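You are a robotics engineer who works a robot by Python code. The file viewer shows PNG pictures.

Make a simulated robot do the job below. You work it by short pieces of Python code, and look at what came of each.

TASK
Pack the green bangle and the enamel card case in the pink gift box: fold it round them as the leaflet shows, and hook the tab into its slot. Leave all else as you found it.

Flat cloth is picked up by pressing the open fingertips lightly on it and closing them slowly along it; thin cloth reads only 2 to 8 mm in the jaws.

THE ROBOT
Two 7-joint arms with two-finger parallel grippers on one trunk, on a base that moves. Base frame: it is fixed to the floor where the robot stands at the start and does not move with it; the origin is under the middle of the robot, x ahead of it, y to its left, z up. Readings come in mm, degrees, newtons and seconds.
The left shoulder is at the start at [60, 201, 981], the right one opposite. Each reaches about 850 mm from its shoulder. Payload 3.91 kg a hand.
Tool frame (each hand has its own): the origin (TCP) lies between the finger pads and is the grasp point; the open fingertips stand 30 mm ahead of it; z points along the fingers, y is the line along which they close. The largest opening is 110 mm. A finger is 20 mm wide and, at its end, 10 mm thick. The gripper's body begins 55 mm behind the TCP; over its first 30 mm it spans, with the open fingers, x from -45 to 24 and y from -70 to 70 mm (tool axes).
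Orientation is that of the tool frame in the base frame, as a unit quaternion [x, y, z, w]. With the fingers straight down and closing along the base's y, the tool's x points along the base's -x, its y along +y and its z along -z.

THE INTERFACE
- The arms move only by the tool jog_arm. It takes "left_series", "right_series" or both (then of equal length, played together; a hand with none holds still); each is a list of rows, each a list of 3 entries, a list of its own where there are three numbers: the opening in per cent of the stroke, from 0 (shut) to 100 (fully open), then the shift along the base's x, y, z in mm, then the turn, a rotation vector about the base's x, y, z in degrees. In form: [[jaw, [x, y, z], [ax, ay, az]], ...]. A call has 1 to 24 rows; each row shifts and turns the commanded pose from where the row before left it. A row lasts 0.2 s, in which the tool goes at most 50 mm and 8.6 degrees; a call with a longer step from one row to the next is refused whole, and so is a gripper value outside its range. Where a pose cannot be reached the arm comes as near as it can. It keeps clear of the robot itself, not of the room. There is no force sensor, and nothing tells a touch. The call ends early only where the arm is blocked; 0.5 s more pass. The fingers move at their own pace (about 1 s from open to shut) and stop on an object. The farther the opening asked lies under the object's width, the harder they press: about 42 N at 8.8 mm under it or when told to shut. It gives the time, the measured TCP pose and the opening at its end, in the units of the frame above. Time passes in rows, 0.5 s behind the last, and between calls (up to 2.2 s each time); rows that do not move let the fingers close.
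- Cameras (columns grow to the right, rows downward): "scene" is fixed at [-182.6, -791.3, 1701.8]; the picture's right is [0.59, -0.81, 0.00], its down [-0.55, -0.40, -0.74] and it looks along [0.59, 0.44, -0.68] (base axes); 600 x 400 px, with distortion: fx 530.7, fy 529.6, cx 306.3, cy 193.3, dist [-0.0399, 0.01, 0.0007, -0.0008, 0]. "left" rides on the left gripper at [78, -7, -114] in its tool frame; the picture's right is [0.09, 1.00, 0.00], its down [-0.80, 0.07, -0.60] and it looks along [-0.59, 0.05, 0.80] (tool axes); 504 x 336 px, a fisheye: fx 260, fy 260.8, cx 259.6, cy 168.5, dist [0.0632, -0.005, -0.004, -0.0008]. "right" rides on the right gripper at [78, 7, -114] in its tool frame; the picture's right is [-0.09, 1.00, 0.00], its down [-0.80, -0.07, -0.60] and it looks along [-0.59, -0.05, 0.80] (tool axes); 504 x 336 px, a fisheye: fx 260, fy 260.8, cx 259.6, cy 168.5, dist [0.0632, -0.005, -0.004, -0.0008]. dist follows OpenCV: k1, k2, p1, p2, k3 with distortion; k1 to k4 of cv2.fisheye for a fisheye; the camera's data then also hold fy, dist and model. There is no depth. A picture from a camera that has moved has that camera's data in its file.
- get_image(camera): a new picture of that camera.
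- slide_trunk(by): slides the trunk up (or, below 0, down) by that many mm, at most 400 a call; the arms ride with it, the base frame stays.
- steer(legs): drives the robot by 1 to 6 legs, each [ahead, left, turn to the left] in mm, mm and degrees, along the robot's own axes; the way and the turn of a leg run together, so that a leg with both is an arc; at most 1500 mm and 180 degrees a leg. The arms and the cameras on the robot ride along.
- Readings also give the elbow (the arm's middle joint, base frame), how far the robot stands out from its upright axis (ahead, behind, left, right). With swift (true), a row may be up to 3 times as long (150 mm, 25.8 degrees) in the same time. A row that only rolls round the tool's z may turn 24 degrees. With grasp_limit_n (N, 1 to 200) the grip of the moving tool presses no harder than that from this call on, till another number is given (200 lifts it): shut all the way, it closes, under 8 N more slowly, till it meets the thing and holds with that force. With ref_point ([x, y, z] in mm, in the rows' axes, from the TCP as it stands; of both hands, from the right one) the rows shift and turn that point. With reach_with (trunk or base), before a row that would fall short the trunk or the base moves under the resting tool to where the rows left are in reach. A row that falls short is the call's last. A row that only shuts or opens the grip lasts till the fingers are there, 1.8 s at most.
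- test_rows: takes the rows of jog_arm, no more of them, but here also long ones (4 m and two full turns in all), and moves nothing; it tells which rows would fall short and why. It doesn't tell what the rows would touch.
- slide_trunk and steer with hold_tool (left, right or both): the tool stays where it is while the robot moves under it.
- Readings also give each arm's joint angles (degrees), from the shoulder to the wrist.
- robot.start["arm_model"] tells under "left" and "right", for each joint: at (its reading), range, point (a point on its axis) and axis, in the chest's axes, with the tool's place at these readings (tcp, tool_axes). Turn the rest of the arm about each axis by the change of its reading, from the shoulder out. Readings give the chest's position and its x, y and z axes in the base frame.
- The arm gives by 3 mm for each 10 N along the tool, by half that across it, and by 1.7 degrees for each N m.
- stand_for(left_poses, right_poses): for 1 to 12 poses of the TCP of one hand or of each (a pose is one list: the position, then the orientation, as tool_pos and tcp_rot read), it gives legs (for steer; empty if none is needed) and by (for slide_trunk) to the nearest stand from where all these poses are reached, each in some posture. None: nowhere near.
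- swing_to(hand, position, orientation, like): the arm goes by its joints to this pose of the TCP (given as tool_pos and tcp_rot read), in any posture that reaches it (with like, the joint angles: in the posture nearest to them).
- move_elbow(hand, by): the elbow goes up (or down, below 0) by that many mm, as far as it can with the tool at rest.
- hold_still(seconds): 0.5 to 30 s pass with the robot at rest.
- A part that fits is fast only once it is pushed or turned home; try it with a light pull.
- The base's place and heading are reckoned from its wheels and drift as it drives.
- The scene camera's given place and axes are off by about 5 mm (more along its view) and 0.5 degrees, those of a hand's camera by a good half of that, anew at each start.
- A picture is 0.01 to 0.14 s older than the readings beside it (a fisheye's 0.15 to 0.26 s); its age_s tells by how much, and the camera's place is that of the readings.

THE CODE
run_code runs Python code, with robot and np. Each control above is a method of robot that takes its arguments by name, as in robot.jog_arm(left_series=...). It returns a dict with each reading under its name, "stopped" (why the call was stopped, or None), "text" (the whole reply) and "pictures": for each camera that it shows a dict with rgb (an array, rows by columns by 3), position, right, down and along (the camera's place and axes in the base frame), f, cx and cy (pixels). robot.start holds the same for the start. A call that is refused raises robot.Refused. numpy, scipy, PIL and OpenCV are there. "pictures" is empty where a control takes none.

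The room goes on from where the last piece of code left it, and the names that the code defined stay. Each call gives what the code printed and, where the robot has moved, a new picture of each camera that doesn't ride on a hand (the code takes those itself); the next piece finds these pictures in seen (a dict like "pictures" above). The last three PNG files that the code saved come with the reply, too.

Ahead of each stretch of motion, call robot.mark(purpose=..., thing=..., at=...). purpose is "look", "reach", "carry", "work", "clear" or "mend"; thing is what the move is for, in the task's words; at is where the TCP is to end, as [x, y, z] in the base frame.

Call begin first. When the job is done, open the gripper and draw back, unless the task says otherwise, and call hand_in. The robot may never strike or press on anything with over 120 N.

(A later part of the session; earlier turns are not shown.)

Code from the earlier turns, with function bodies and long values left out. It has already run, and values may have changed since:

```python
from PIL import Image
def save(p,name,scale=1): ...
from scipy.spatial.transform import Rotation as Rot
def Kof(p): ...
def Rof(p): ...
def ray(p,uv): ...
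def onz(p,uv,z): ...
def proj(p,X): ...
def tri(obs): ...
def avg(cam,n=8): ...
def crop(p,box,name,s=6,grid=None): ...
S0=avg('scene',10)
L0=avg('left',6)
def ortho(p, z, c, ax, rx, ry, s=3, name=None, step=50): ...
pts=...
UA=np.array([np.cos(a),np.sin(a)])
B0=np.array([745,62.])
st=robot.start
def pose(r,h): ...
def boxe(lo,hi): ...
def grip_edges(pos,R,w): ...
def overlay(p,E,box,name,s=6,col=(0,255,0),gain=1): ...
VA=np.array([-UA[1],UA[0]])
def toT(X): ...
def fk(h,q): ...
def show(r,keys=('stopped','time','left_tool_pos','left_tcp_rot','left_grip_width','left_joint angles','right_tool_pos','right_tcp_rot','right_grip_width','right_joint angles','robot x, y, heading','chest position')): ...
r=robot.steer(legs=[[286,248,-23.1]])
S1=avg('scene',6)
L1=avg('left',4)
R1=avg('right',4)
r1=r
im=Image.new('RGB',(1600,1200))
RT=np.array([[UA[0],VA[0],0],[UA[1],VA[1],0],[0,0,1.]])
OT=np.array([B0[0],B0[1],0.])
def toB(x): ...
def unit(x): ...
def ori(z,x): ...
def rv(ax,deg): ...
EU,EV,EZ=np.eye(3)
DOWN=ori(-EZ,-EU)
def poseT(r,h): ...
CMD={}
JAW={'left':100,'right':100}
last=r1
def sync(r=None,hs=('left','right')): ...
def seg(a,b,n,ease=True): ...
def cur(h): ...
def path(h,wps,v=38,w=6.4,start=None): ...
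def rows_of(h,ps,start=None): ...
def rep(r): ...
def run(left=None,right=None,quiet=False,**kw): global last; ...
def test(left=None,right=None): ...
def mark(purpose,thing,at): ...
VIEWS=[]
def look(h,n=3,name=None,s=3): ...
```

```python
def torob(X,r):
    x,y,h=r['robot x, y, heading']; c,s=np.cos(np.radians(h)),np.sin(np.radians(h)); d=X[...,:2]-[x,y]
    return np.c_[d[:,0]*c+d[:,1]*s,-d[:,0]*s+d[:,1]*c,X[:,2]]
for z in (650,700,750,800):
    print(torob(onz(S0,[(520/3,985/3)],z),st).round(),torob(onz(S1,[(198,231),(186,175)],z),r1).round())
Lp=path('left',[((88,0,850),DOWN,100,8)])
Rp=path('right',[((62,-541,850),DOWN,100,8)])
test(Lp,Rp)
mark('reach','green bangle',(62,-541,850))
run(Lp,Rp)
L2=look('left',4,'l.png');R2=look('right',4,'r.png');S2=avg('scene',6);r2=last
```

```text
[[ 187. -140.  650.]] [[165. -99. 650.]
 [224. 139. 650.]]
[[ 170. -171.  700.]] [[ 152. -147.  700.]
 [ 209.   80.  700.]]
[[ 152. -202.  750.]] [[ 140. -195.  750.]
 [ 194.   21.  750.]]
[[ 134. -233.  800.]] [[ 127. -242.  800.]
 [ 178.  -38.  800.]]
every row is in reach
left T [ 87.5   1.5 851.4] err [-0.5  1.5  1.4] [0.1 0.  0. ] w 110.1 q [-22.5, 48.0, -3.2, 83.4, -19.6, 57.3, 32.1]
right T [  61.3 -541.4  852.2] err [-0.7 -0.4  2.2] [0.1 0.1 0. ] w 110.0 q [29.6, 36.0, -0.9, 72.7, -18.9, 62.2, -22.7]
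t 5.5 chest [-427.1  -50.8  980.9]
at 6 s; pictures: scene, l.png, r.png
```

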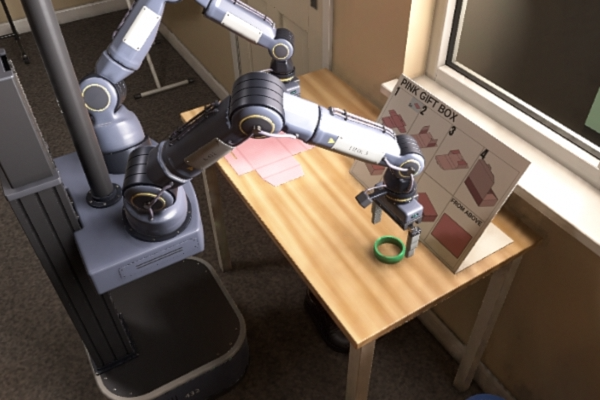

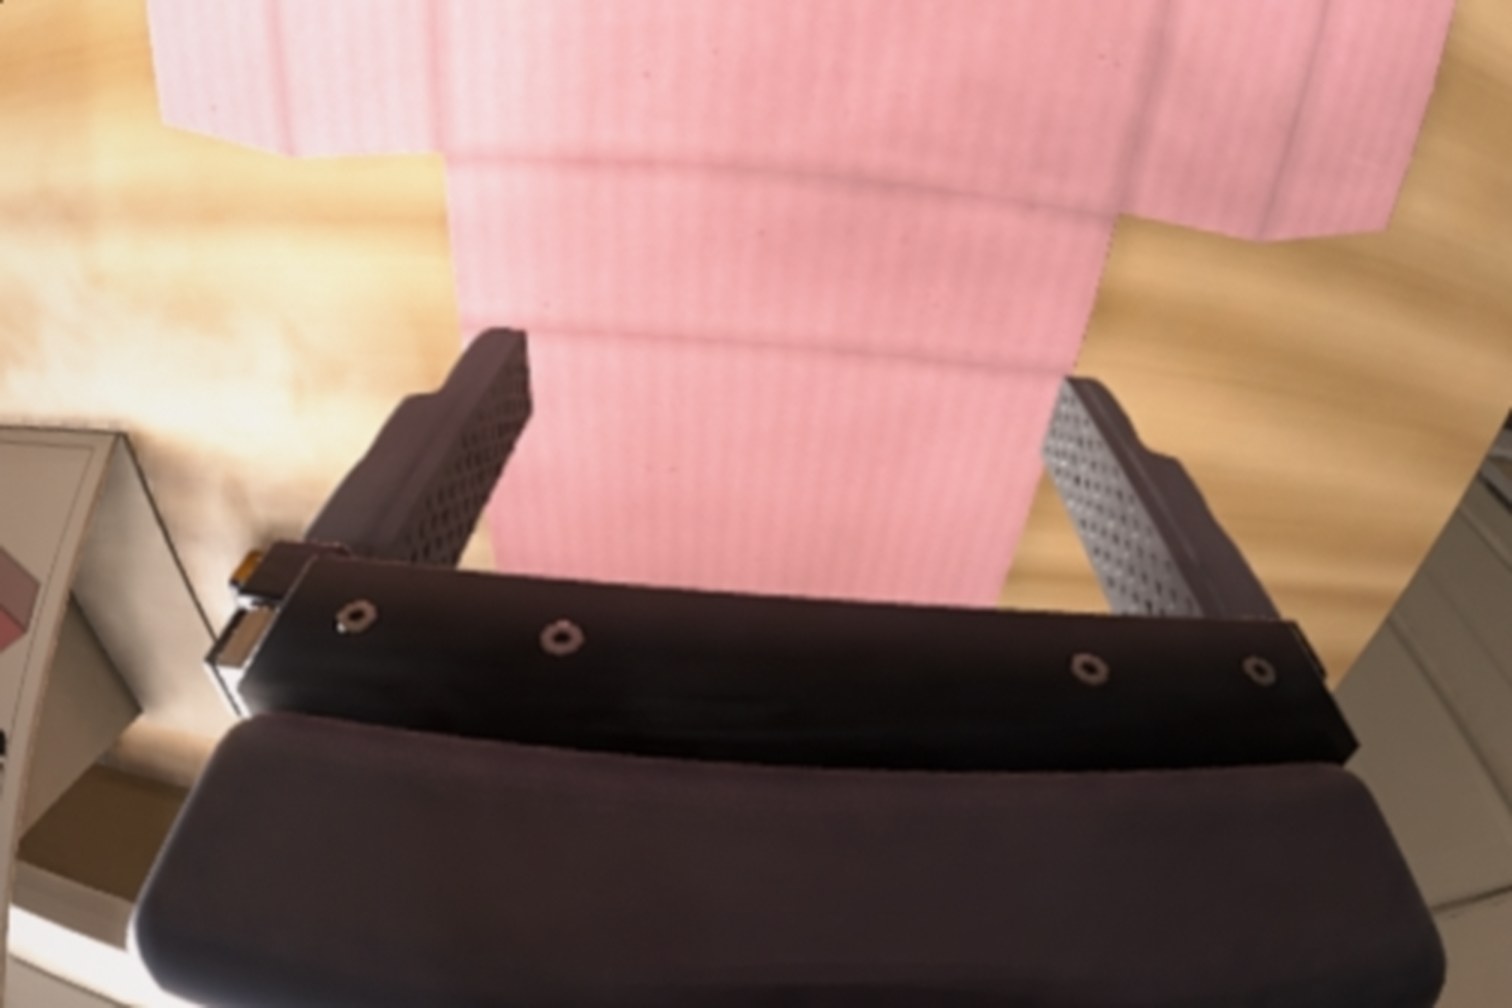

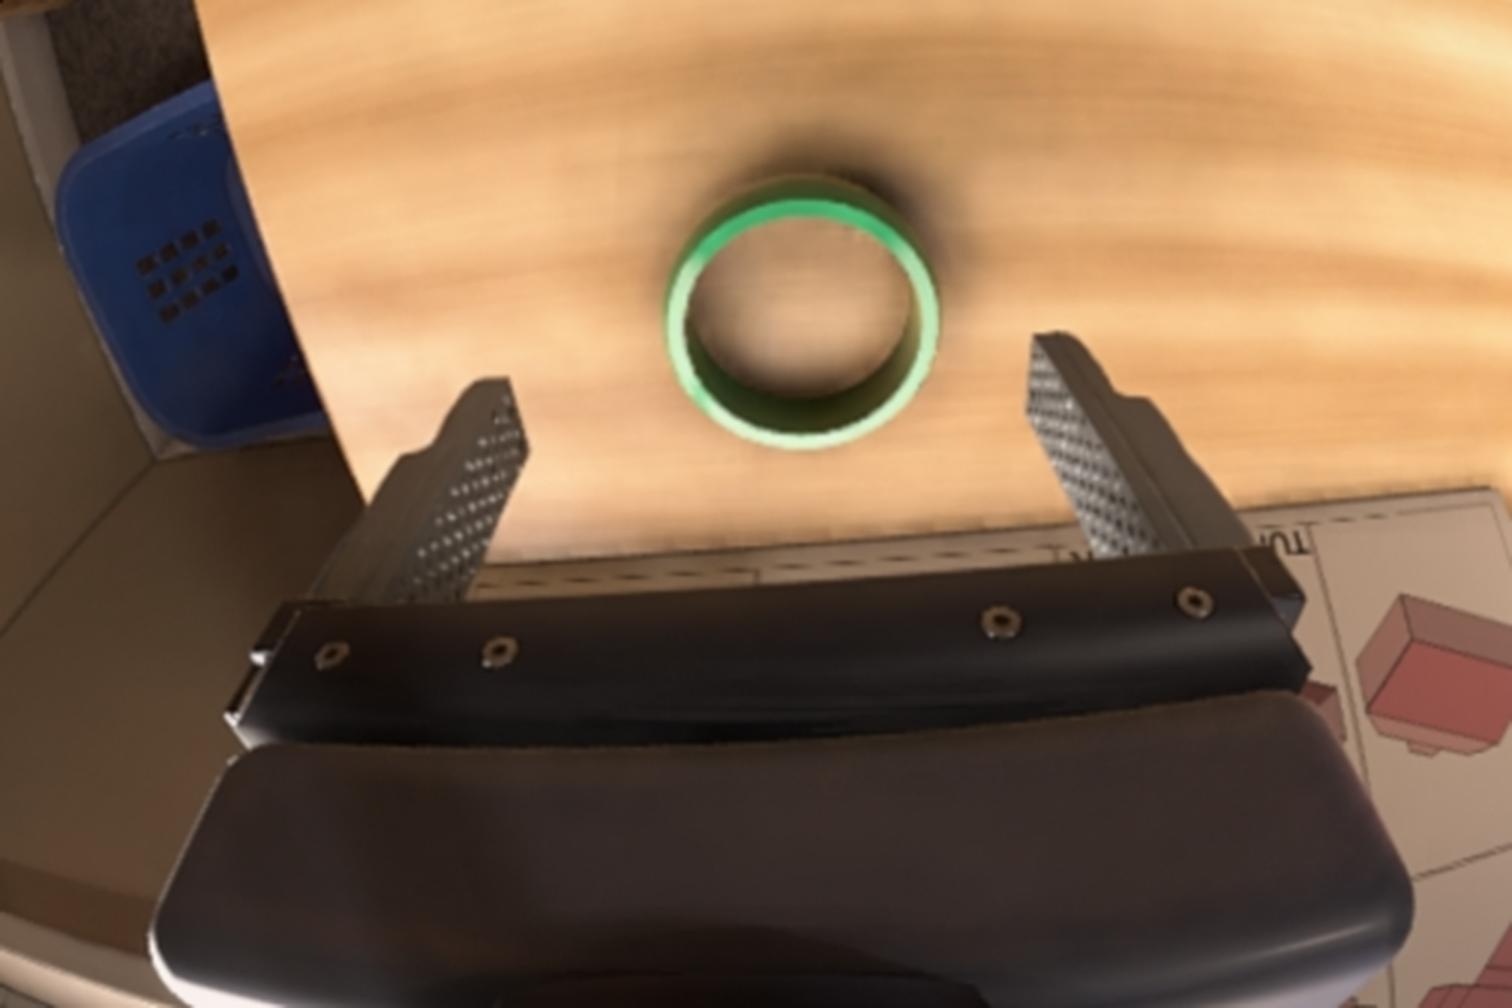

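```python
from scipy.optimize import least_squares
from scipy.ndimage import map_coordinates, gaussian_filter
def corr(p,d,e=None):
    R=Rof(p); q=dict(p); pos=p['position']+R.T@d[:3]
    R2_=Rot.from_rotvec(np.radians(d[3:6])).as_matrix()@R
    if e is not None:
        pos=pos+e[:3]; R2_=R2_@Rot.from_rotvec(np.radians(e[3:6])).as_matrix().T
    q['position']=pos; q['right'],q['down'],q['along']=R2_; return q
G0=dict(u0=-6,v0=0,yaw=0,z=757,a=93,b=61,bs=59.5,w=91.5,hs=48,fs=45,tp=14,hb=50,ll=125,lt=27,ch=29,tl=14,tw0=21,tw1=16,hf=49,s0=18.5,s1=24,sw=22)
def blank_edges(g):
    a,b,bs,w,hs,fs,tp,hb,ll,lt,ch,tl,tw0,tw1,hf,s0,s1,sw=[g[k] for k in 'a b bs w hs fs tp hb ll lt ch tl tw0 tw1 hf s0 s1 sw'.split()]
    k=b+hb; l=k+ll; t=l+lt; E=[]
    for s in (1,-1):
        E+=[('e',(-b-hf,s*w),(-b,s*w)),('e',(-bs,s*a),(-bs,s*(a+hs))),('e',(-bs,s*(a+hs)),(-bs+tp,s*(a+hs+fs))),('e',(-bs+tp,s*(a+hs+fs)),(bs-tp,s*(a+hs+fs))),
            ('e',(bs,s*a),(bs,s*(a+hs))),('e',(bs,s*(a+hs)),(bs-tp,s*(a+hs+fs))),('e',(b,s*w),(l,s*w)),('e',(l,s*w),(t,s*(w-ch))),('e',(t,s*(w-ch)),(t,s*tw0)),('e',(t,s*tw0),(t+tl,s*tw1)),
            ('c',(-bs,s*a),(bs,s*a)),('c',(-bs,s*(a+hs)),(bs,s*(a+hs))),('e',(-b-s0,s*sw),(-b-s1,s*sw))]
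    E+=[('e',(-b-hf,-w),(-b-hf,w)),('e',(t+tl,-tw1),(t+tl,tw1)),('c',(-b,-w),(-b,w)),('c',(b,-w),(b,w)),('c',(k,-w),(k,w)),('c',(l,-w),(l,w)),('c',(t,-tw0),(t,tw0)),('e',(-b-s0,-sw),(-b-s0,sw)),('e',(-b-s1,-sw),(-b-s1,sw))]
    R=rv(EZ,g['yaw']) if g['yaw'] else np.eye(3); o=np.array([g['u0'],g['v0'],g['z']])
    return [(ty,toB(o+R@np.r_[p,0]),toB(o+R@np.r_[q,0])) for ty,p,q in E]
# hand-picked: (view, edge index, end, px at 3x)
def key(g):
    a,b,bs,w,hs,fs,tp,hb,ll,lt,ch,tl,tw0,tw1,hf=[g[k] for k in 'a b bs w hs fs tp hb ll lt ch tl tw0 tw1 hf'.split()]
    k=b+hb; l=k+ll; t=l+lt; K={}
    for n,s in (('l',1),('r',-1)):
        K.update({'fb'+n:(bs-tp,s*(a+hs+fs)),'wb'+n:(bs,s*(a+hs)),'bb'+n:(bs,s*w),'k'+n:(k,s*w),'l'+n:(l,s*w),'t'+n:(t,s*(w-ch)),'ff'+n:(-bs+tp,s*(a+hs+fs)),'wf'+n:(-bs,s*(a+hs)),'bf'+n:(-bs,s*w),'f'+n:(-b-hf,s*w),'tt'+n:(t+tl,s*tw1)})
    R=rv(EZ,g['yaw']+1e-12); o=np.array([g['u0'],g['v0'],g['z']])
    return {n:toB(o+R@np.r_[p,0]) for n,p in K.items()}
f3=lambda d:{k:np.array(v)/3-1/3 for k,v in d.items()}
OB={'L1':f3(dict(fbr=(403,84),wbr=(505,113),bbr=(619,117),bbl=(1065,166),wbl=(1168,184),fbl=(1260,175),kr=(621,238),kl=(1038,275),lr=(624,478),ll=(980,503),tr=(680,523),tl=(913,540),ttr=(765,552),ttl=(825,555))),
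 'L2':f3(dict(fbr=(162,122),wbr=(293,157),bbr=(444,152),bbl=(1117,213),wbl=(1262,241),fbl=(1388,230))),
 'R1':f3(dict(fbr=(1440,552),ffr=(1498,424))),
 'L0':{k:np.array(v)/7+[149.5,99.5] for k,v in dict(fr=(717,183),fl=(1417,527),bfr=(607,369),bfl=(1293,668),wfr=(398,277),ffr=(200,246)).items()},
 'S0':{k:np.array(pts[n])/9+[199.5,94.5] for k,n in dict(fr='fr_near',fl='fl_near',bfr='b_fr',bbr='b_br',bbl='b_bl',kr='k_r',kl='k_l',lr='lid_r',ll='lid_l',wfr='rw_f',wbr='rw_b',ffr='rf_f',fbr='rf_b',wbl='lw_b',fbl='lf_b').items()}}
FT={'left':[((1,-1),(175.1,110.2)),((-1,-1),(177.2,137)),((1,1),(354.4,125)),((-1,1),(345.7,150))],'right':[((1,1),(344,111)),((-1,1),(341.6,138)),((1,-1),(169.5,125.5)),((-1,-1),(176,149.5))]}
VW={'L0':(L0,'left',0),'L1':(L1,'left',1),'L2':(L2,'left',1),'R1':(R1,'right',1),'S0':(S0,'scene',0)}
GK=list(G0)
def unpack(x):
    g=dict(zip(GK,x[:len(GK)])); y=x[len(GK):]
    C={'left':y[0:6],'right':y[6:12],'scene':y[12:18]}; od=y[18:21]; fx,fz=y[21:23]; ev={n:y[23+6*i:29+6*i] for i,n in enumerate(VW)}
    return g,C,od,fx,fz,ev
def cam(n,C,od,ev):
    p,h,s=VW[n]; q=corr(p,C[h],ev[n])
    if s==0:
        Ro=rv(EZ,od[2]+1e-12); c=np.array([331,188,0]); q['position']=c+Ro@(q['position']-c)+[od[0],od[1],0]
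        q['right'],q['down'],q['along']=Rof(q)@Ro.T
    return q
EDG=[]
def res(x):
    g,C,od,fx,fz,ev=unpack(x); K=key(g); o=[]
    cams={n:cam(n,C,od,ev) for n in VW}
    for n in OB:
        o.append((proj(cams[n],[K[k] for k in OB[n]])-np.array(list(OB[n].values()))).ravel()/(1.0 if EDG else .6))
    if EDG:
        BE=blank_edges(g)
        for n,i,ts,uv,nn in EDG:
            X=BE[i][1]+ts[:,None]*(BE[i][2]-BE[i][1]); o.append(((proj(cams[n],X)-uv)*nn).sum(1)/.8)
    for h,p in (('left',L1),('right',R1)):
        P_,R_=pose(r1,h); q=corr(p,C[h])
        o.append((proj(q,[P_+R_@[s[0]*fx,s[1]*55,fz] for s,_ in FT[h]])-np.array([u for _,u in FT[h]])).ravel()/1.)
        o.append(C[h]/[2,2,2,.2,.2,.2])
    o+= [C['scene']/[5,5,8,.4,.4,.4],od/[5,5,.4],[(fx-10)/1,(fz-30)/3]]+[ev[n]/[.5,.5,.5,.08,.08,.08] for n in VW]
    o.append([(g[k]-G0[k])/(30 if k in('u0','v0','z','yaw') else 4) for k in GK])
    return np.concatenate(o)
x0=np.r_[[G0[k] for k in GK],np.zeros(21),10,30,np.zeros(6*len(VW))]
sol=least_squares(res,x0,loss='soft_l1',f_scale=2)
def pr(sol):
    g,C,od,fx,fz,ev=unpack(sol.x); sd=np.sqrt(np.diag(np.linalg.inv(sol.jac.T@sol.jac)))
    print({k:(round(g[k],1),round(s,1)) for k,s in zip(GK,sd)}); print({k:v.round(2) for k,v in C.items()},od.round(2),fx,fz,sol.cost)
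np.set_printoptions(suppress=True,linewidth=160,legacy='1.25')
pr(sol)
```

```text
{'u0': (-4.3, 0.9), 'v0': (-3.6, 0.8), 'yaw': (0.0, 0.2), 'z': (760.2, 1.9), 'a': (91.9, 2.9), 'b': (60.3, 2.4), 'bs': (59.5, 0.6), 'w': (90.8, 0.5), 'hs': (46.9, 2.9), 'fs': (44.5, 0.6), 'tp': (14.0, 0.4), 'hb': (49.8, 2.4), 'll': (123.5, 1.1), 'lt': (26.7, 1.1), 'ch': (29.2, 0.7), 'tl': (14.8, 1.2), 'tw0': (21.0, 4.0), 'tw1': (16.1, 0.7), 'hf': (48.5, 2.4), 's0': (18.5, 4.0), 's1': (24.0, 4.0), 'sw': (22.0, 4.0)}
{'left': array([-1.34,  0.52,  3.51,  0.2 ,  0.17,  0.08]), 'right': array([ 1.8 ,  1.63, -0.33,  0.1 , -0.21, -0.01]), 'scene': array([ 0.04, -0.57, -5.65, -0.11,  0.19, -0.33])} [6.82 1.77 0.01] 9.400743114304888 29.20804605909174 28.373603317850893
at 6 s; pictures: none, as the robot has not moved
```

```python
def find_edges(q,BE,step=6,rng=3.0,sig=.7):
    im=q['rgb'].astype(float); lum=im.mean(2)
    chrom=gaussian_filter((im[...,2]-im[...,1])/(lum+20)*100,sig); gr=gaussian_filter(im[...,1],sig); lu=gaussian_filter(lum,sig)
    out=[]; H_,W_=lum.shape; s=np.arange(-rng-2,rng+2.01,.25)
    for i,(ty,a,b) in enumerate(BE):
        L=np.linalg.norm(b-a)
        if L<8: ts=np.array([.5])
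        else: ts=np.linspace(4/L,1-4/L,max(2,int(L/step)))
        X=a+ts[:,None]*(b-a); uv=proj(q,X); t=proj(q,X+unit(b-a))-uv; t/=np.linalg.norm(t,axis=1,keepdims=True); n=np.c_[-t[:,1],t[:,0]]
        T=[];U=[];N=[]
        for k in range(len(ts)):
            if not(7<uv[k,0]<W_-7 and 7<uv[k,1]<H_-7): continue
            pp=uv[k]+s[:,None]*n[k]
            f=lambda A: np.mean([map_coordinates(A,[pp[:,1]+d*t[k,1],pp[:,0]+d*t[k,0]],order=1) for d in(-1,0,1)],0)
            if f(lu).min()<125: continue
            if ty=='e':
                c=f(chrom); d=np.abs(np.gradient(c))
                if np.ptp(c)<8: continue
            else:
                c=f(gr); d=np.linspace(c[0],c[-1],len(c))-c
                if d.max()<3 or f(chrom).min()<-6: continue
            j=np.argmax(d)
            if abs(s[j])>rng: continue
            wv=np.clip(d-.5*d[j],0,None)*(np.abs(s-s[j])<2); T.append(ts[k]);U.append(uv[k]+n[k]*(wv@s/wv.sum()));N.append(n[k])
        if T: out.append((i,np.array(T),np.array(U),np.array(N)))
    return out
for it in range(2):
    g,C,od,fx,fz,ev=unpack(sol.x); BE=blank_edges(g); EDG=[]
    for n in VW: EDG+=[(n,)+e for e in find_edges(cam(n,C,od,ev),BE,step=8,rng=2.5 if n!='S0' else 1.5)]
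    sol=least_squares(res,sol.x,loss='soft_l1',f_scale=1); pr(sol)
g,C,od,fx,fz,ev=unpack(sol.x); BE=blank_edges(g)
overlay(cam('L0',C,od,ev),[e[1:] for e in BE],(150,100,370,215),'a.png',7)
overlay(cam('L1',C,od,ev),[e[1:] for e in BE],(120,0,450,200),'b.png',5)
SC=corr(S2,C['scene']); Ro=rv(EZ,od[2]); c=np.array([331,188,0]); SC['position']=c+Ro@(SC['position']-c)+[od[0],od[1],0]; SC['right'],SC['down'],SC['along']=Rof(SC)@Ro.T
def cc(p): return corr(p,C[p['h']])
ortho(cc(R2),780,B0,UA,(-10,180),(-680,-400),5,'c.png',20)
```

```text
{'u0': (-3.9, 0.8), 'v0': (-3.9, 0.7), 'yaw': (0.0, 0.2), 'z': (758.9, 2.0), 'a': (91.6, 0.4), 'b': (61.1, 0.4), 'bs': (59.7, 0.4), 'w': (91.4, 0.4), 'hs': (47.0, 0.3), 'fs': (45.5, 0.3), 'tp': (14.2, 0.3), 'hb': (49.4, 0.3), 'll': (124.1, 0.6), 'lt': (26.4, 0.5), 'ch': (30.2, 0.9), 'tl': (14.2, 0.7), 'tw0': (21.6, 1.3), 'tw1': (16.1, 0.9), 'hf': (48.4, 0.4), 's0': (19.2, 0.7), 's1': (19.4, 0.8), 'sw': (21.3, 1.0)}
{'left': array([-1.47,  0.43,  4.14,  0.12,  0.13,  0.1 ]), 'right': array([ 1.48,  1.58, -0.02,  0.01, -0.33,  0.06]), 'scene': array([-0.29, -1.08, -5.12, -0.04,  0.19, -0.65])} [6.38 1.47 0.1 ] 9.392481318550733 29.704753607815263 49.052602619060806
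{'u0': (-3.8, 0.8), 'v0': (-4.0, 0.7), 'yaw': (0.0, 0.2), 'z': (759.2, 2.0), 'a': (91.4, 0.4), 'b': (61.1, 0.4), 'bs': (59.6, 0.4), 'w': (91.3, 0.4), 'hs': (47.0, 0.3), 'fs': (45.5, 0.3), 'tp': (14.2, 0.3), 'hb': (49.2, 0.3), 'll': (123.9, 0.6), 'lt': (26.4, 0.5), 'ch': (30.3, 0.9), 'tl': (14.2, 0.8), 'tw0': (21.7, 1.3), 'tw1': (16.2, 0.9), 'hf': (48.2, 0.4), 's0': (19.1, 0.7), 's1': (19.2, 0.7), 'sw': (20.4, 1.3)}
{'left': array([-1.41,  0.45,  4.14,  0.11,  0.15,  0.1 ]), 'right': array([ 1.38,  1.53, -0.01,  0.02, -0.36,  0.07]), 'scene': array([-0.52, -1.36, -4.3 , -0.03,  0.19, -0.67])} [6.67 1.37 0.12] 9.39308724662064 29.715112008456202 46.57081478053515
at 6 s; pictures: a.png, b.png, c.png
```

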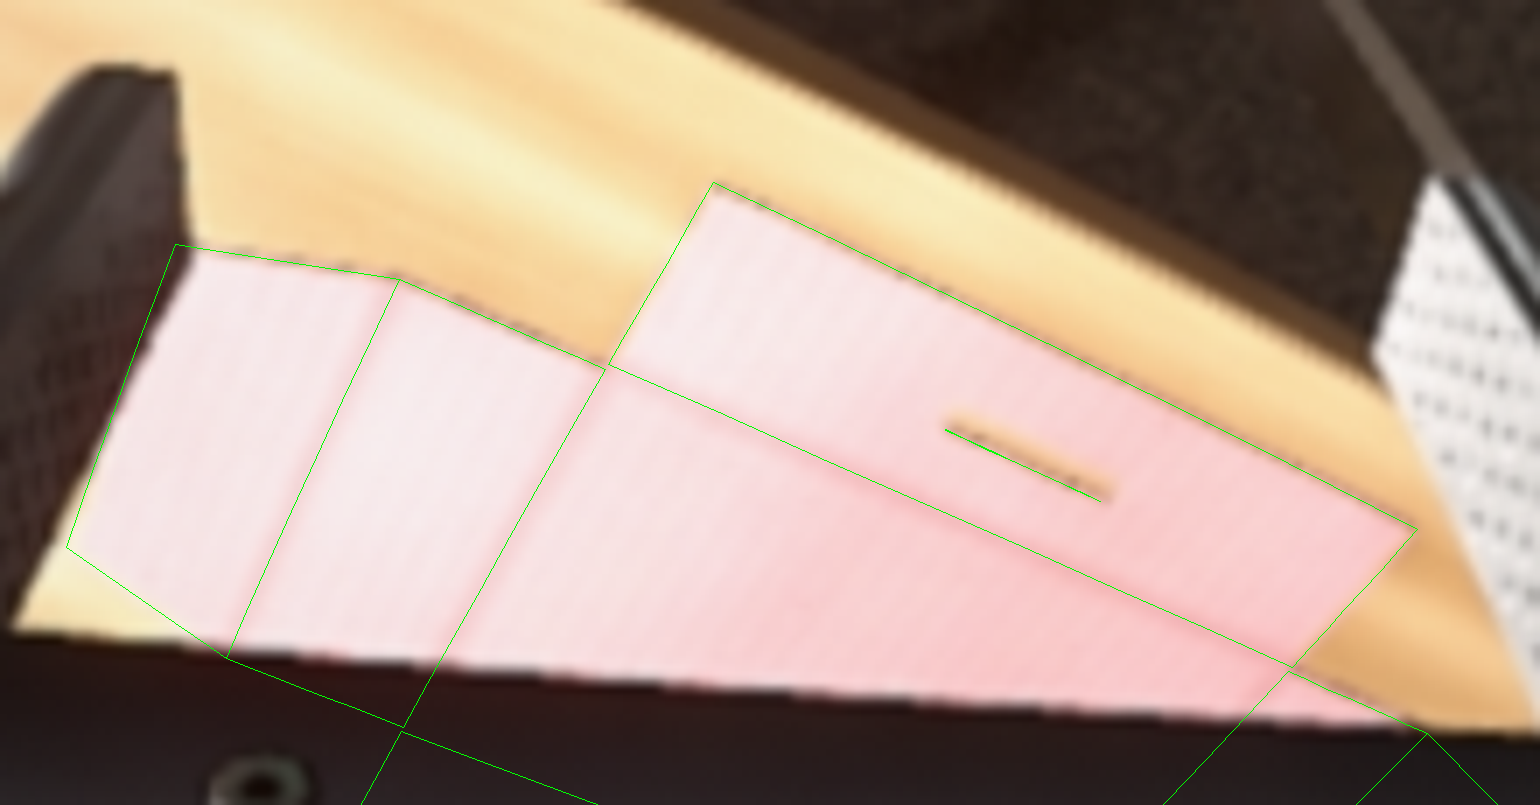

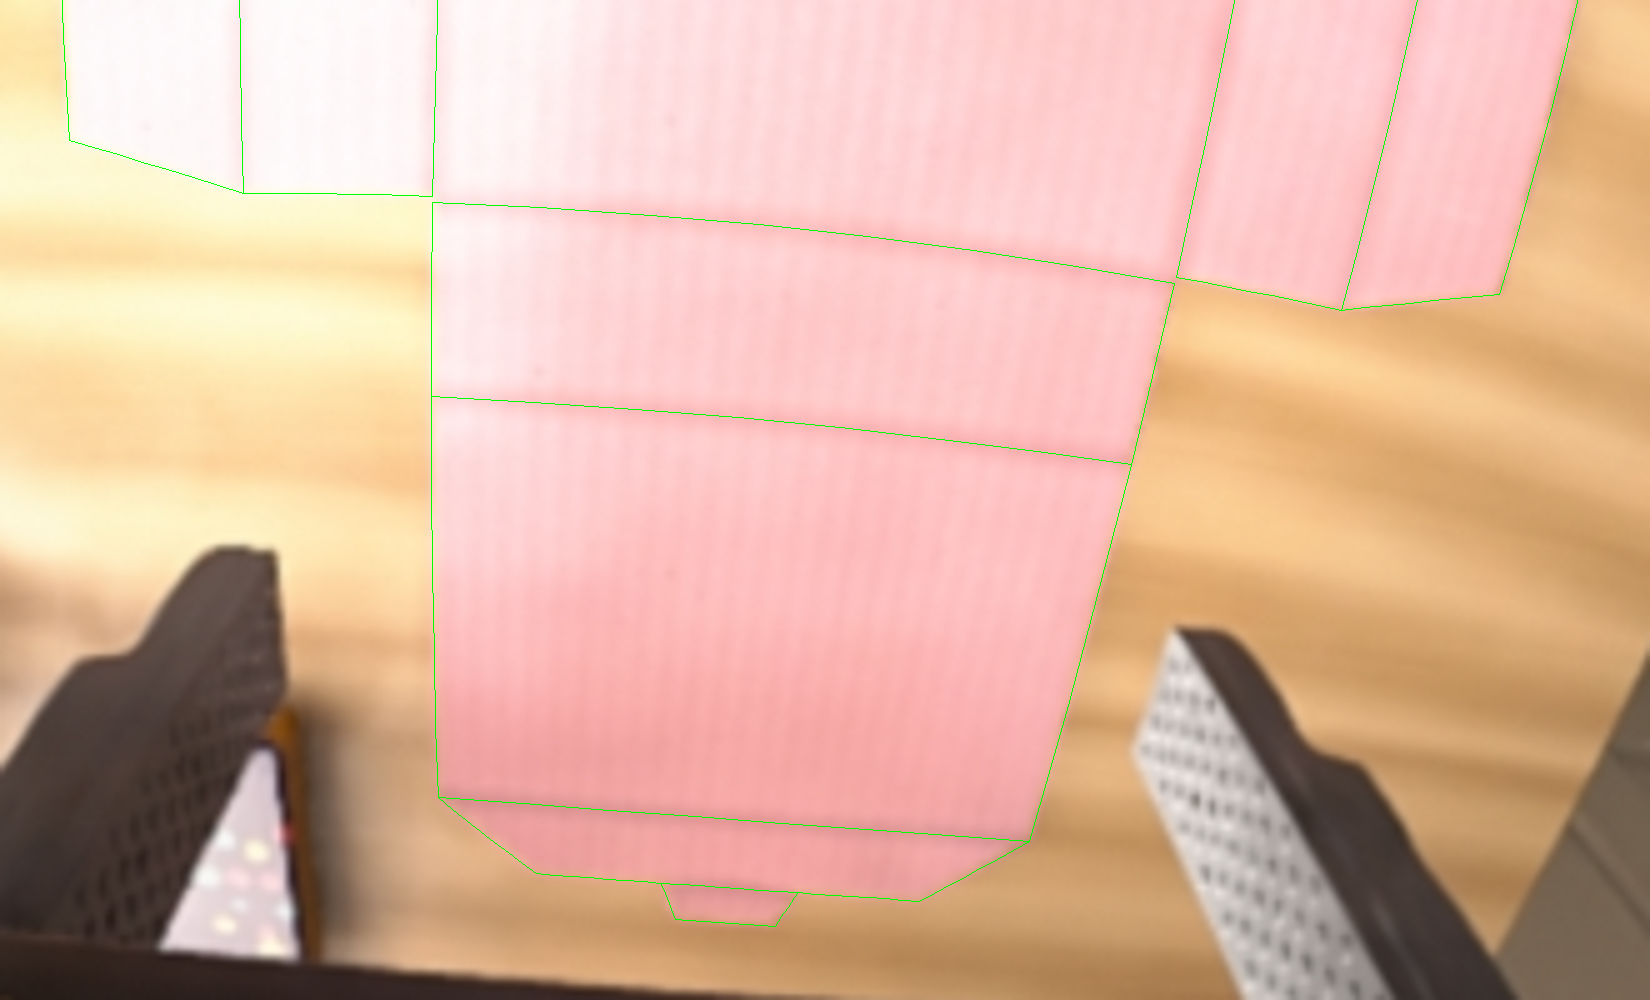

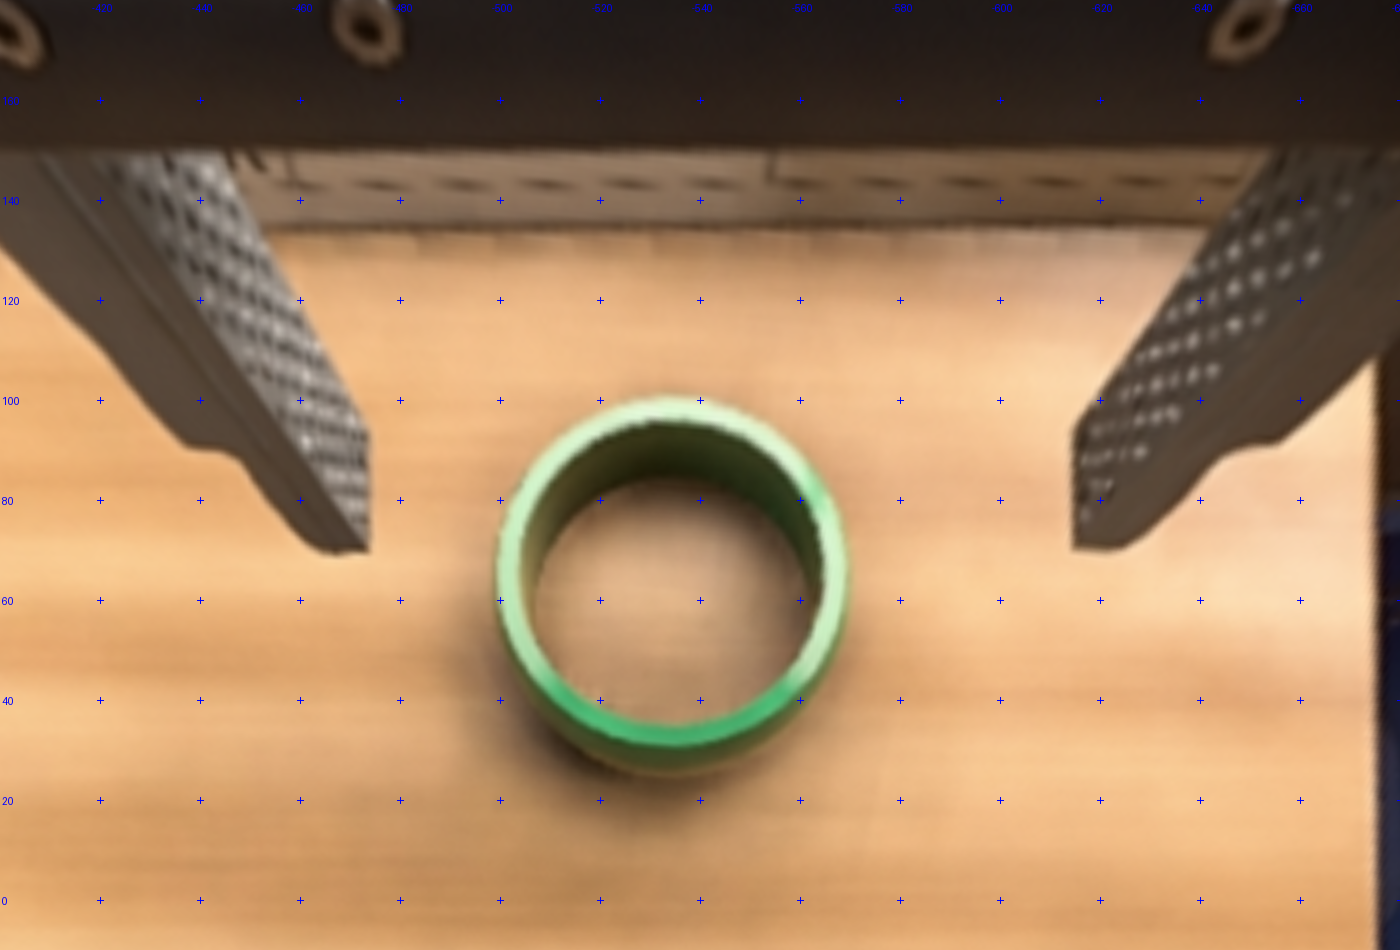

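```python
cS0=cam('S0',C,od,ev); cR1=cam('R1',C,od,ev); cL1=cam('L1',C,od,ev); cL0=cam('L0',C,od,ev)
print('edge R1',toT(onz(cR1,np.array([(494,313),(800,281),(1100,263),(1500,271)])/3-.33,758)).round(1))
print('edge L0',toT(onz(cL0,np.array([(620,0),(1000,185),(1370,375)])/7+[149.5,99.5],758)).round(1))
def sc(p): q=dict(SC); q['rgb']=p['rgb']; return q
S0c=corr(S0,C['scene'])
for z in (750,770,790):
    print(torob(onz(S0c,[(520/3,985/3)],z),st).round(),torob(onz(S0c,[(198,231)],z),r1).round(), toT(onz(SC,[(198,231),(195,202),(190,185),(186,175)],z)).round().tolist())
ortho(sc(S2),770,B0,UA,(-450,0),(-350,300),2.2,'a.png',50)
ortho(cS0,776,B0,UA,(130,380),(-330,-60),3,'b.png',20)
ortho(cL1,776,B0,UA,(130,380),(-330,-60),3,'c.png',20)
```

```text
edge R1 [[-134.4 -691.   758. ]
 [-134.2 -567.6  758. ]
 [-136.  -448.   758. ]
 [-138.4 -224.9  758. ]]
edge L0 [[-138.6 -128.3  758. ]
 [-139.2  -45.   758. ]
 [-140.4   50.3  758. ]]
[[ 150. -192.  750.]] [[ 136. -185.  750.]] [[-287.0, -226.0, 750.0], [-254.0, -123.0, 750.0], [-239.0, -53.0, 750.0], [-233.0, -7.0, 750.0]]
[[ 143. -204.  770.]] [[ 131. -204.  770.]] [[-292.0, -245.0, 770.0], [-259.0, -145.0, 770.0], [-245.0, -76.0, 770.0], [-239.0, -31.0, 770.0]]
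[[ 136. -217.  790.]] [[ 127. -223.  790.]] [[-297.0, -264.0, 790.0], [-264.0, -166.0, 790.0], [-251.0, -98.0, 790.0], [-245.0, -55.0, 790.0]]
at 6 s; pictures: a.png, b.png, c.png
```

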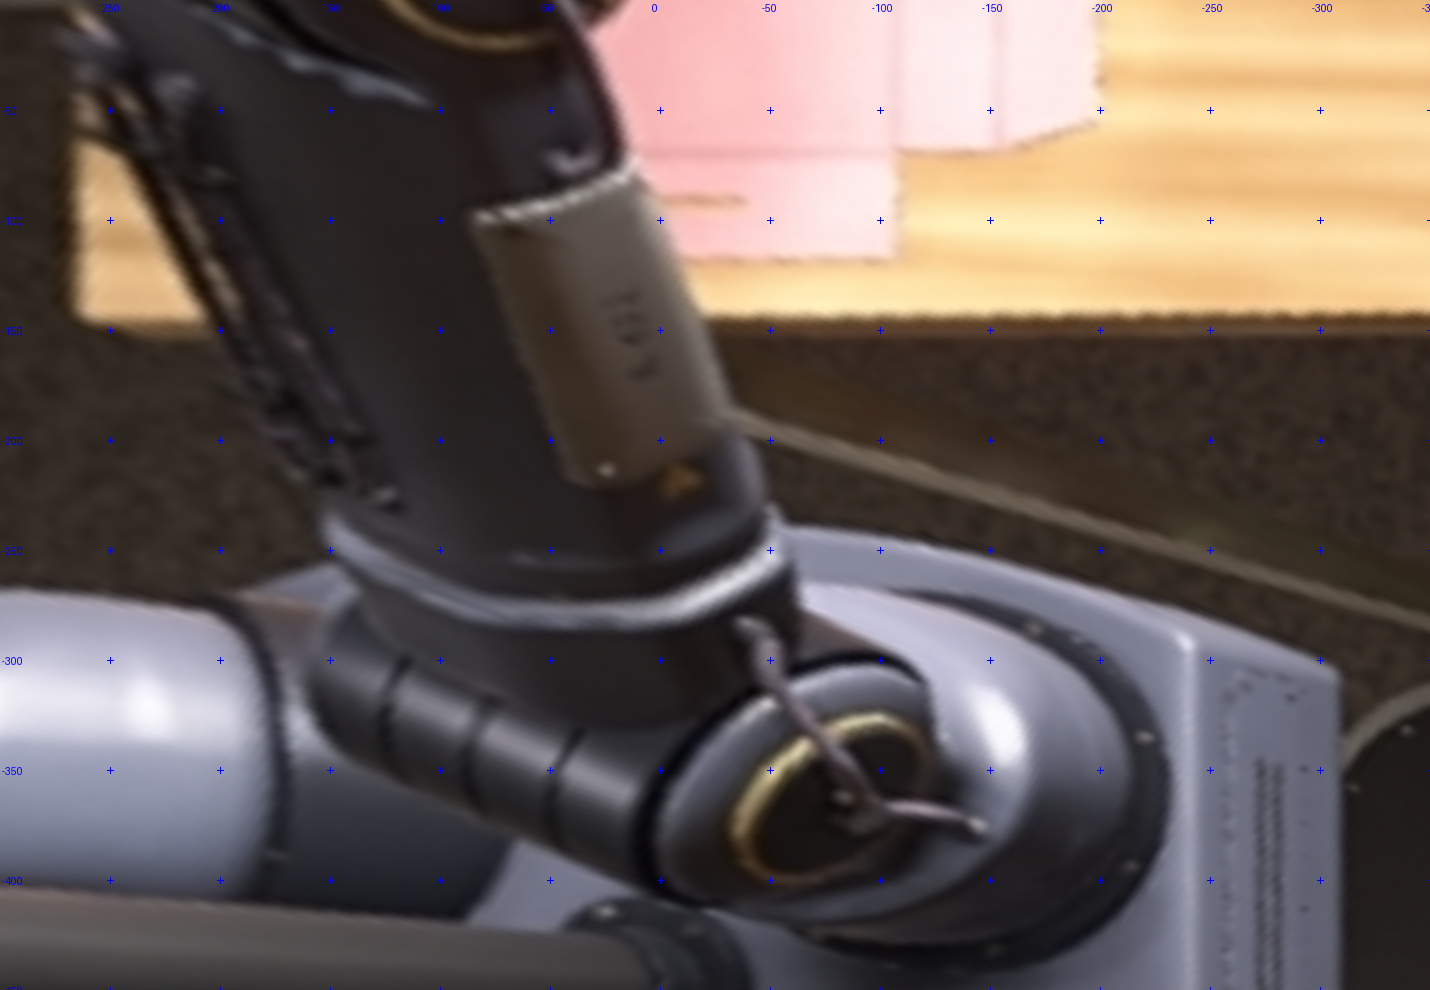

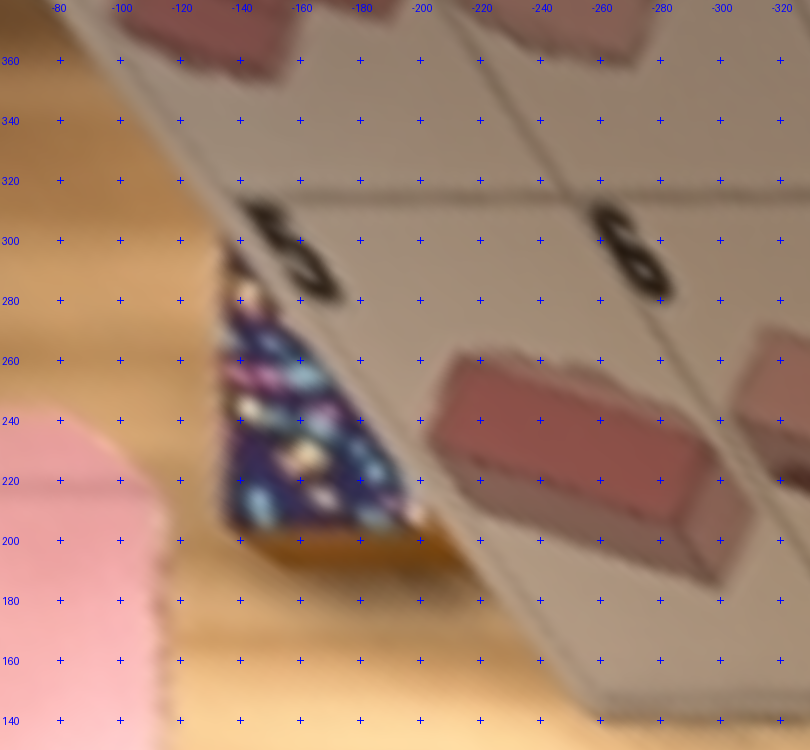

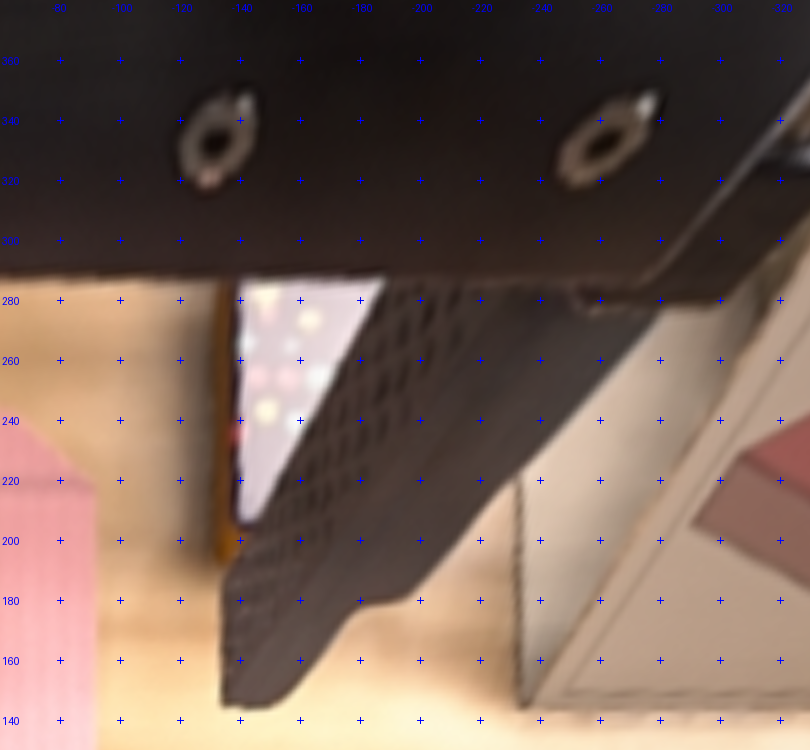

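```python
mark('reach','green bangle',(66,-534.5,792))
Lp=path('left',[((82,-4,795),DOWN,100,3),((82,-4,785.5),DOWN,100,3)])
Rp=path('right',[((66,-534.5,815),DOWN,85,3),((66,-534.5,792),DOWN,80,3)])
run(Lp,Rp)
L3=look('left',3,'l.png');R3=look('right',3,'r.png')
```

```text
left T [ 82.1  -3.5 792.1] err [0.1 0.5 6.6] [0. 0. 0.] w 109.8 q [-21.6, 53.9, -4.4, 85.8, -20.6, 48.9, 33.6]
right T [  64.3 -535.1  793.6] err [-1.7 -0.6  1.6] [0.2 0.  0.2] w 87.9 q [30.3, 41.4, -1.7, 75.0, -19.5, 54.4, -21.4]
t 7.6 chest [-427.8  -50.8  980.9]
at 8 s; pictures: scene, l.png, r.png
```

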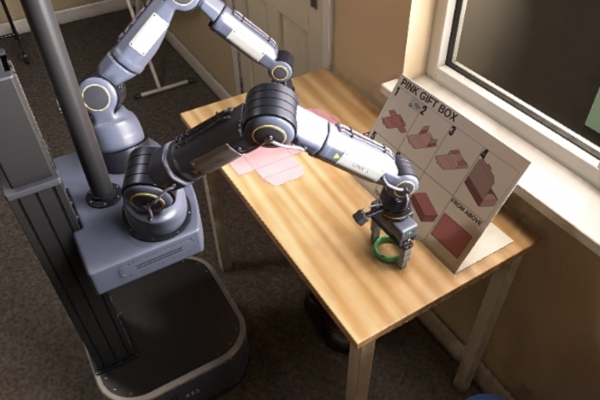

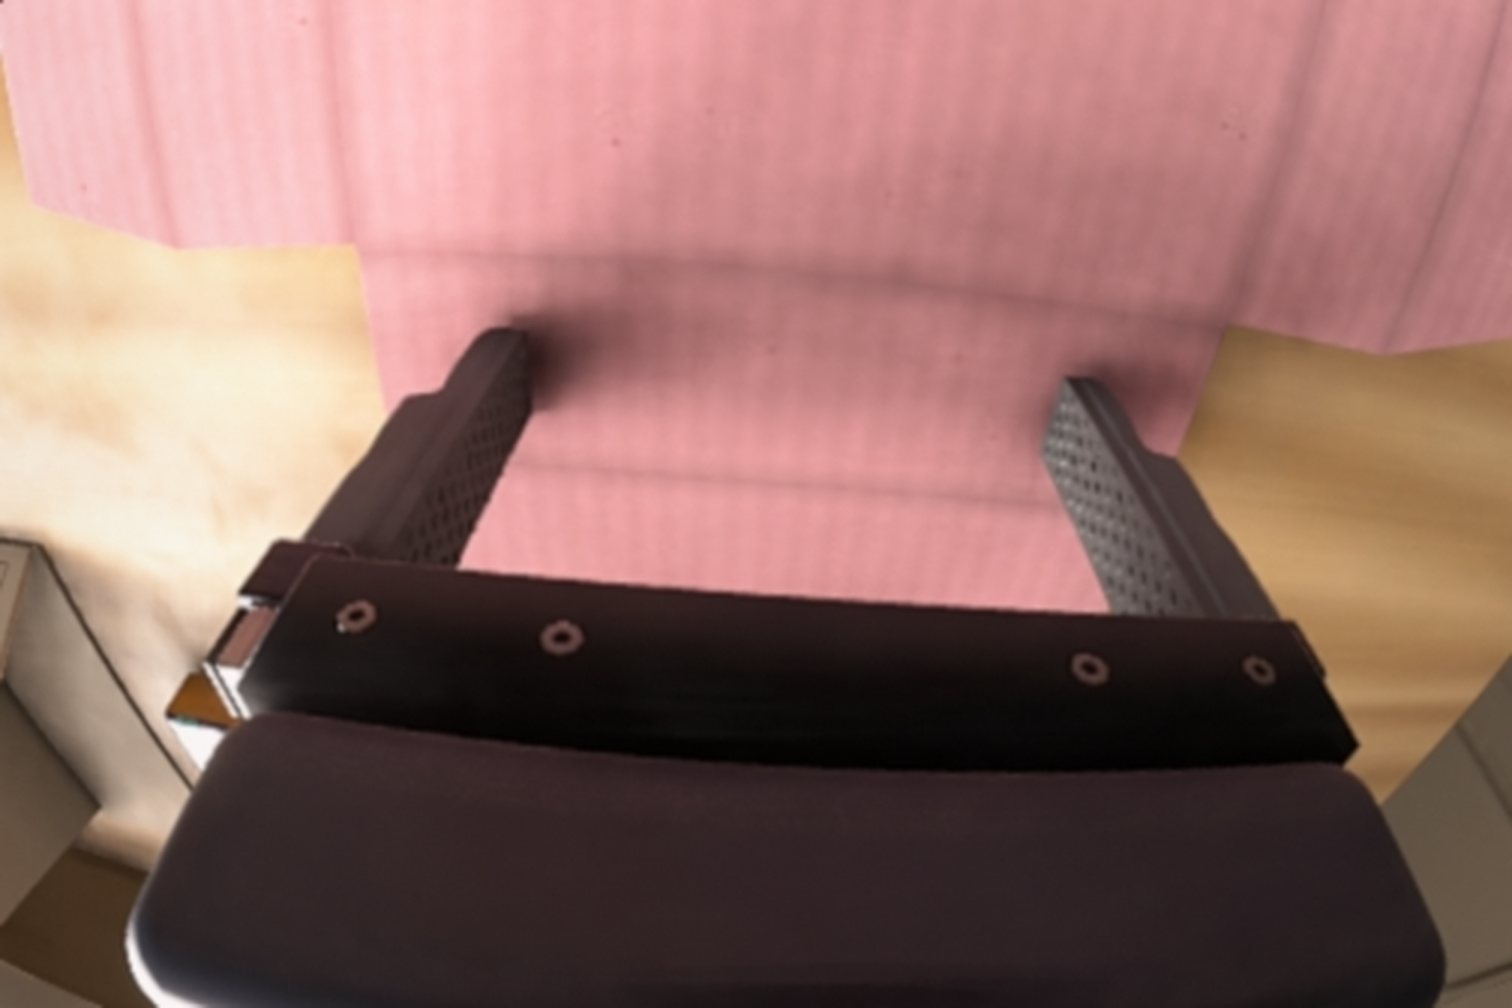

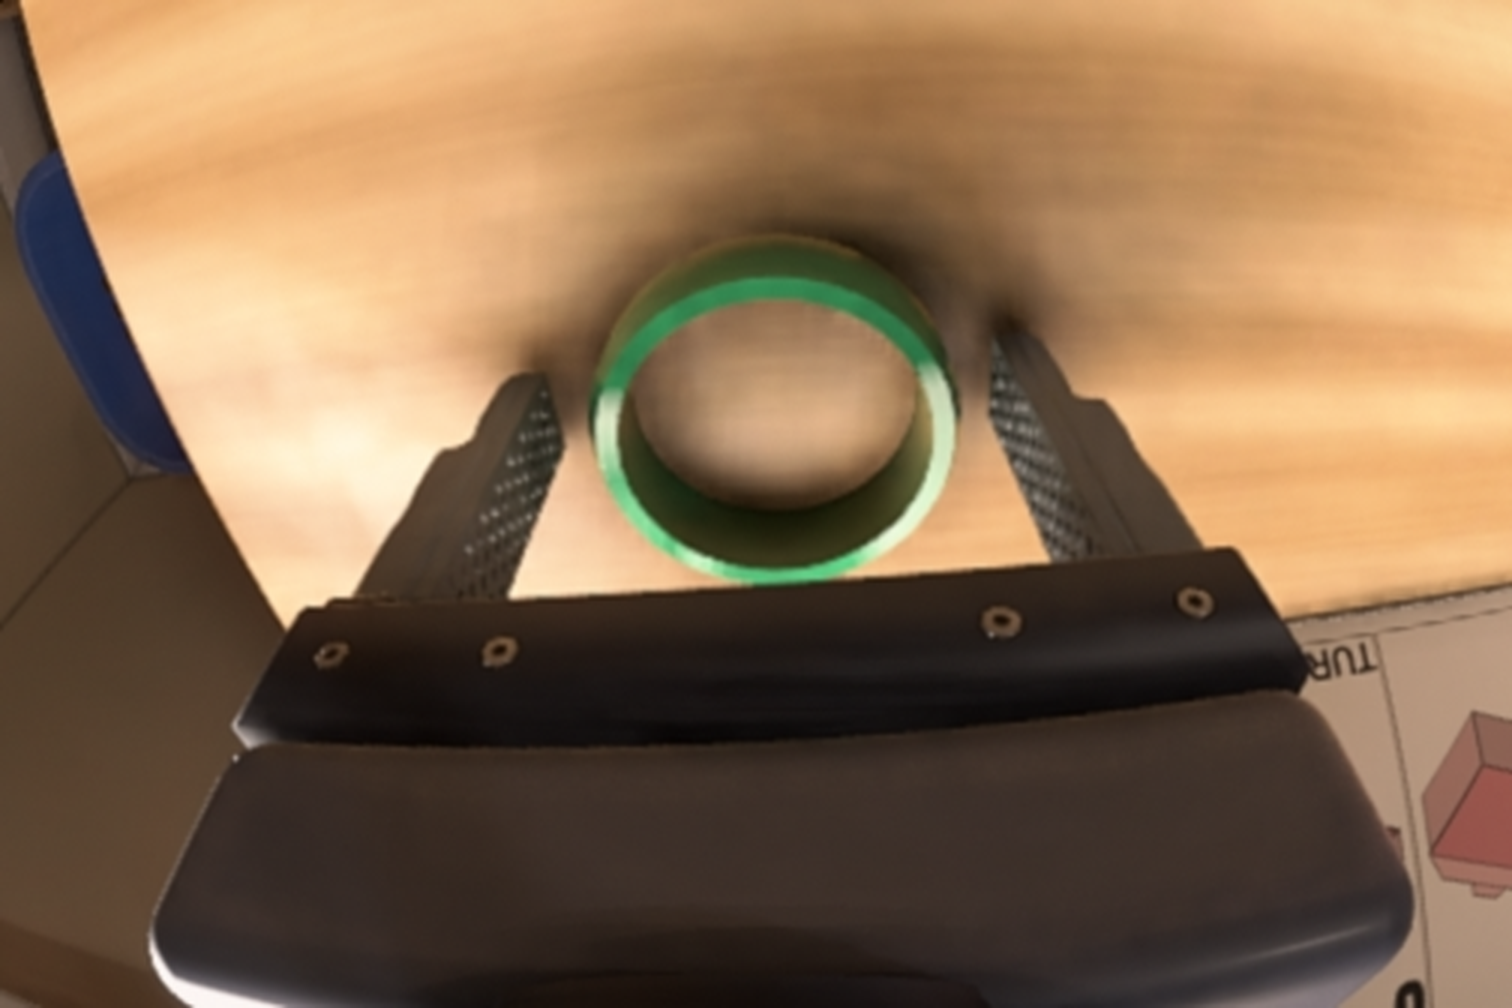

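```python
mark('work','pink gift box',(-26,-4,788))
Lp=path('left',[((82,-4,788),DOWN,100,1),((-26,-4,788),DOWN,100,7)])
Rp=[(np.array([67,-534,792.]),DOWN,0)]
run(Lp,Rp,grasp_limit_n=15)
L4=look('left',3,'l.png',2);R4=look('right',3,'r.png',2)
```

```text
left T [-25.1  -3.3 793.2] err [0.9 0.7 5.2] [0. 0. 0.] w 109.5 q [-29.7, 44.6, -7.3, 109.3, -22.4, 36.6, 43.3]
right T [  64.9 -533.4  793.5] err [-2.1  0.6  1.5] [ 0.4 -0.   0.2] w 74.2 q [30.2, 41.5, -1.7, 74.6, -19.4, 54.8, -21.4]
t 9.5 chest [-427.5  -51.   980.8]
at 9 s; pictures: scene, l.png, r.png
```

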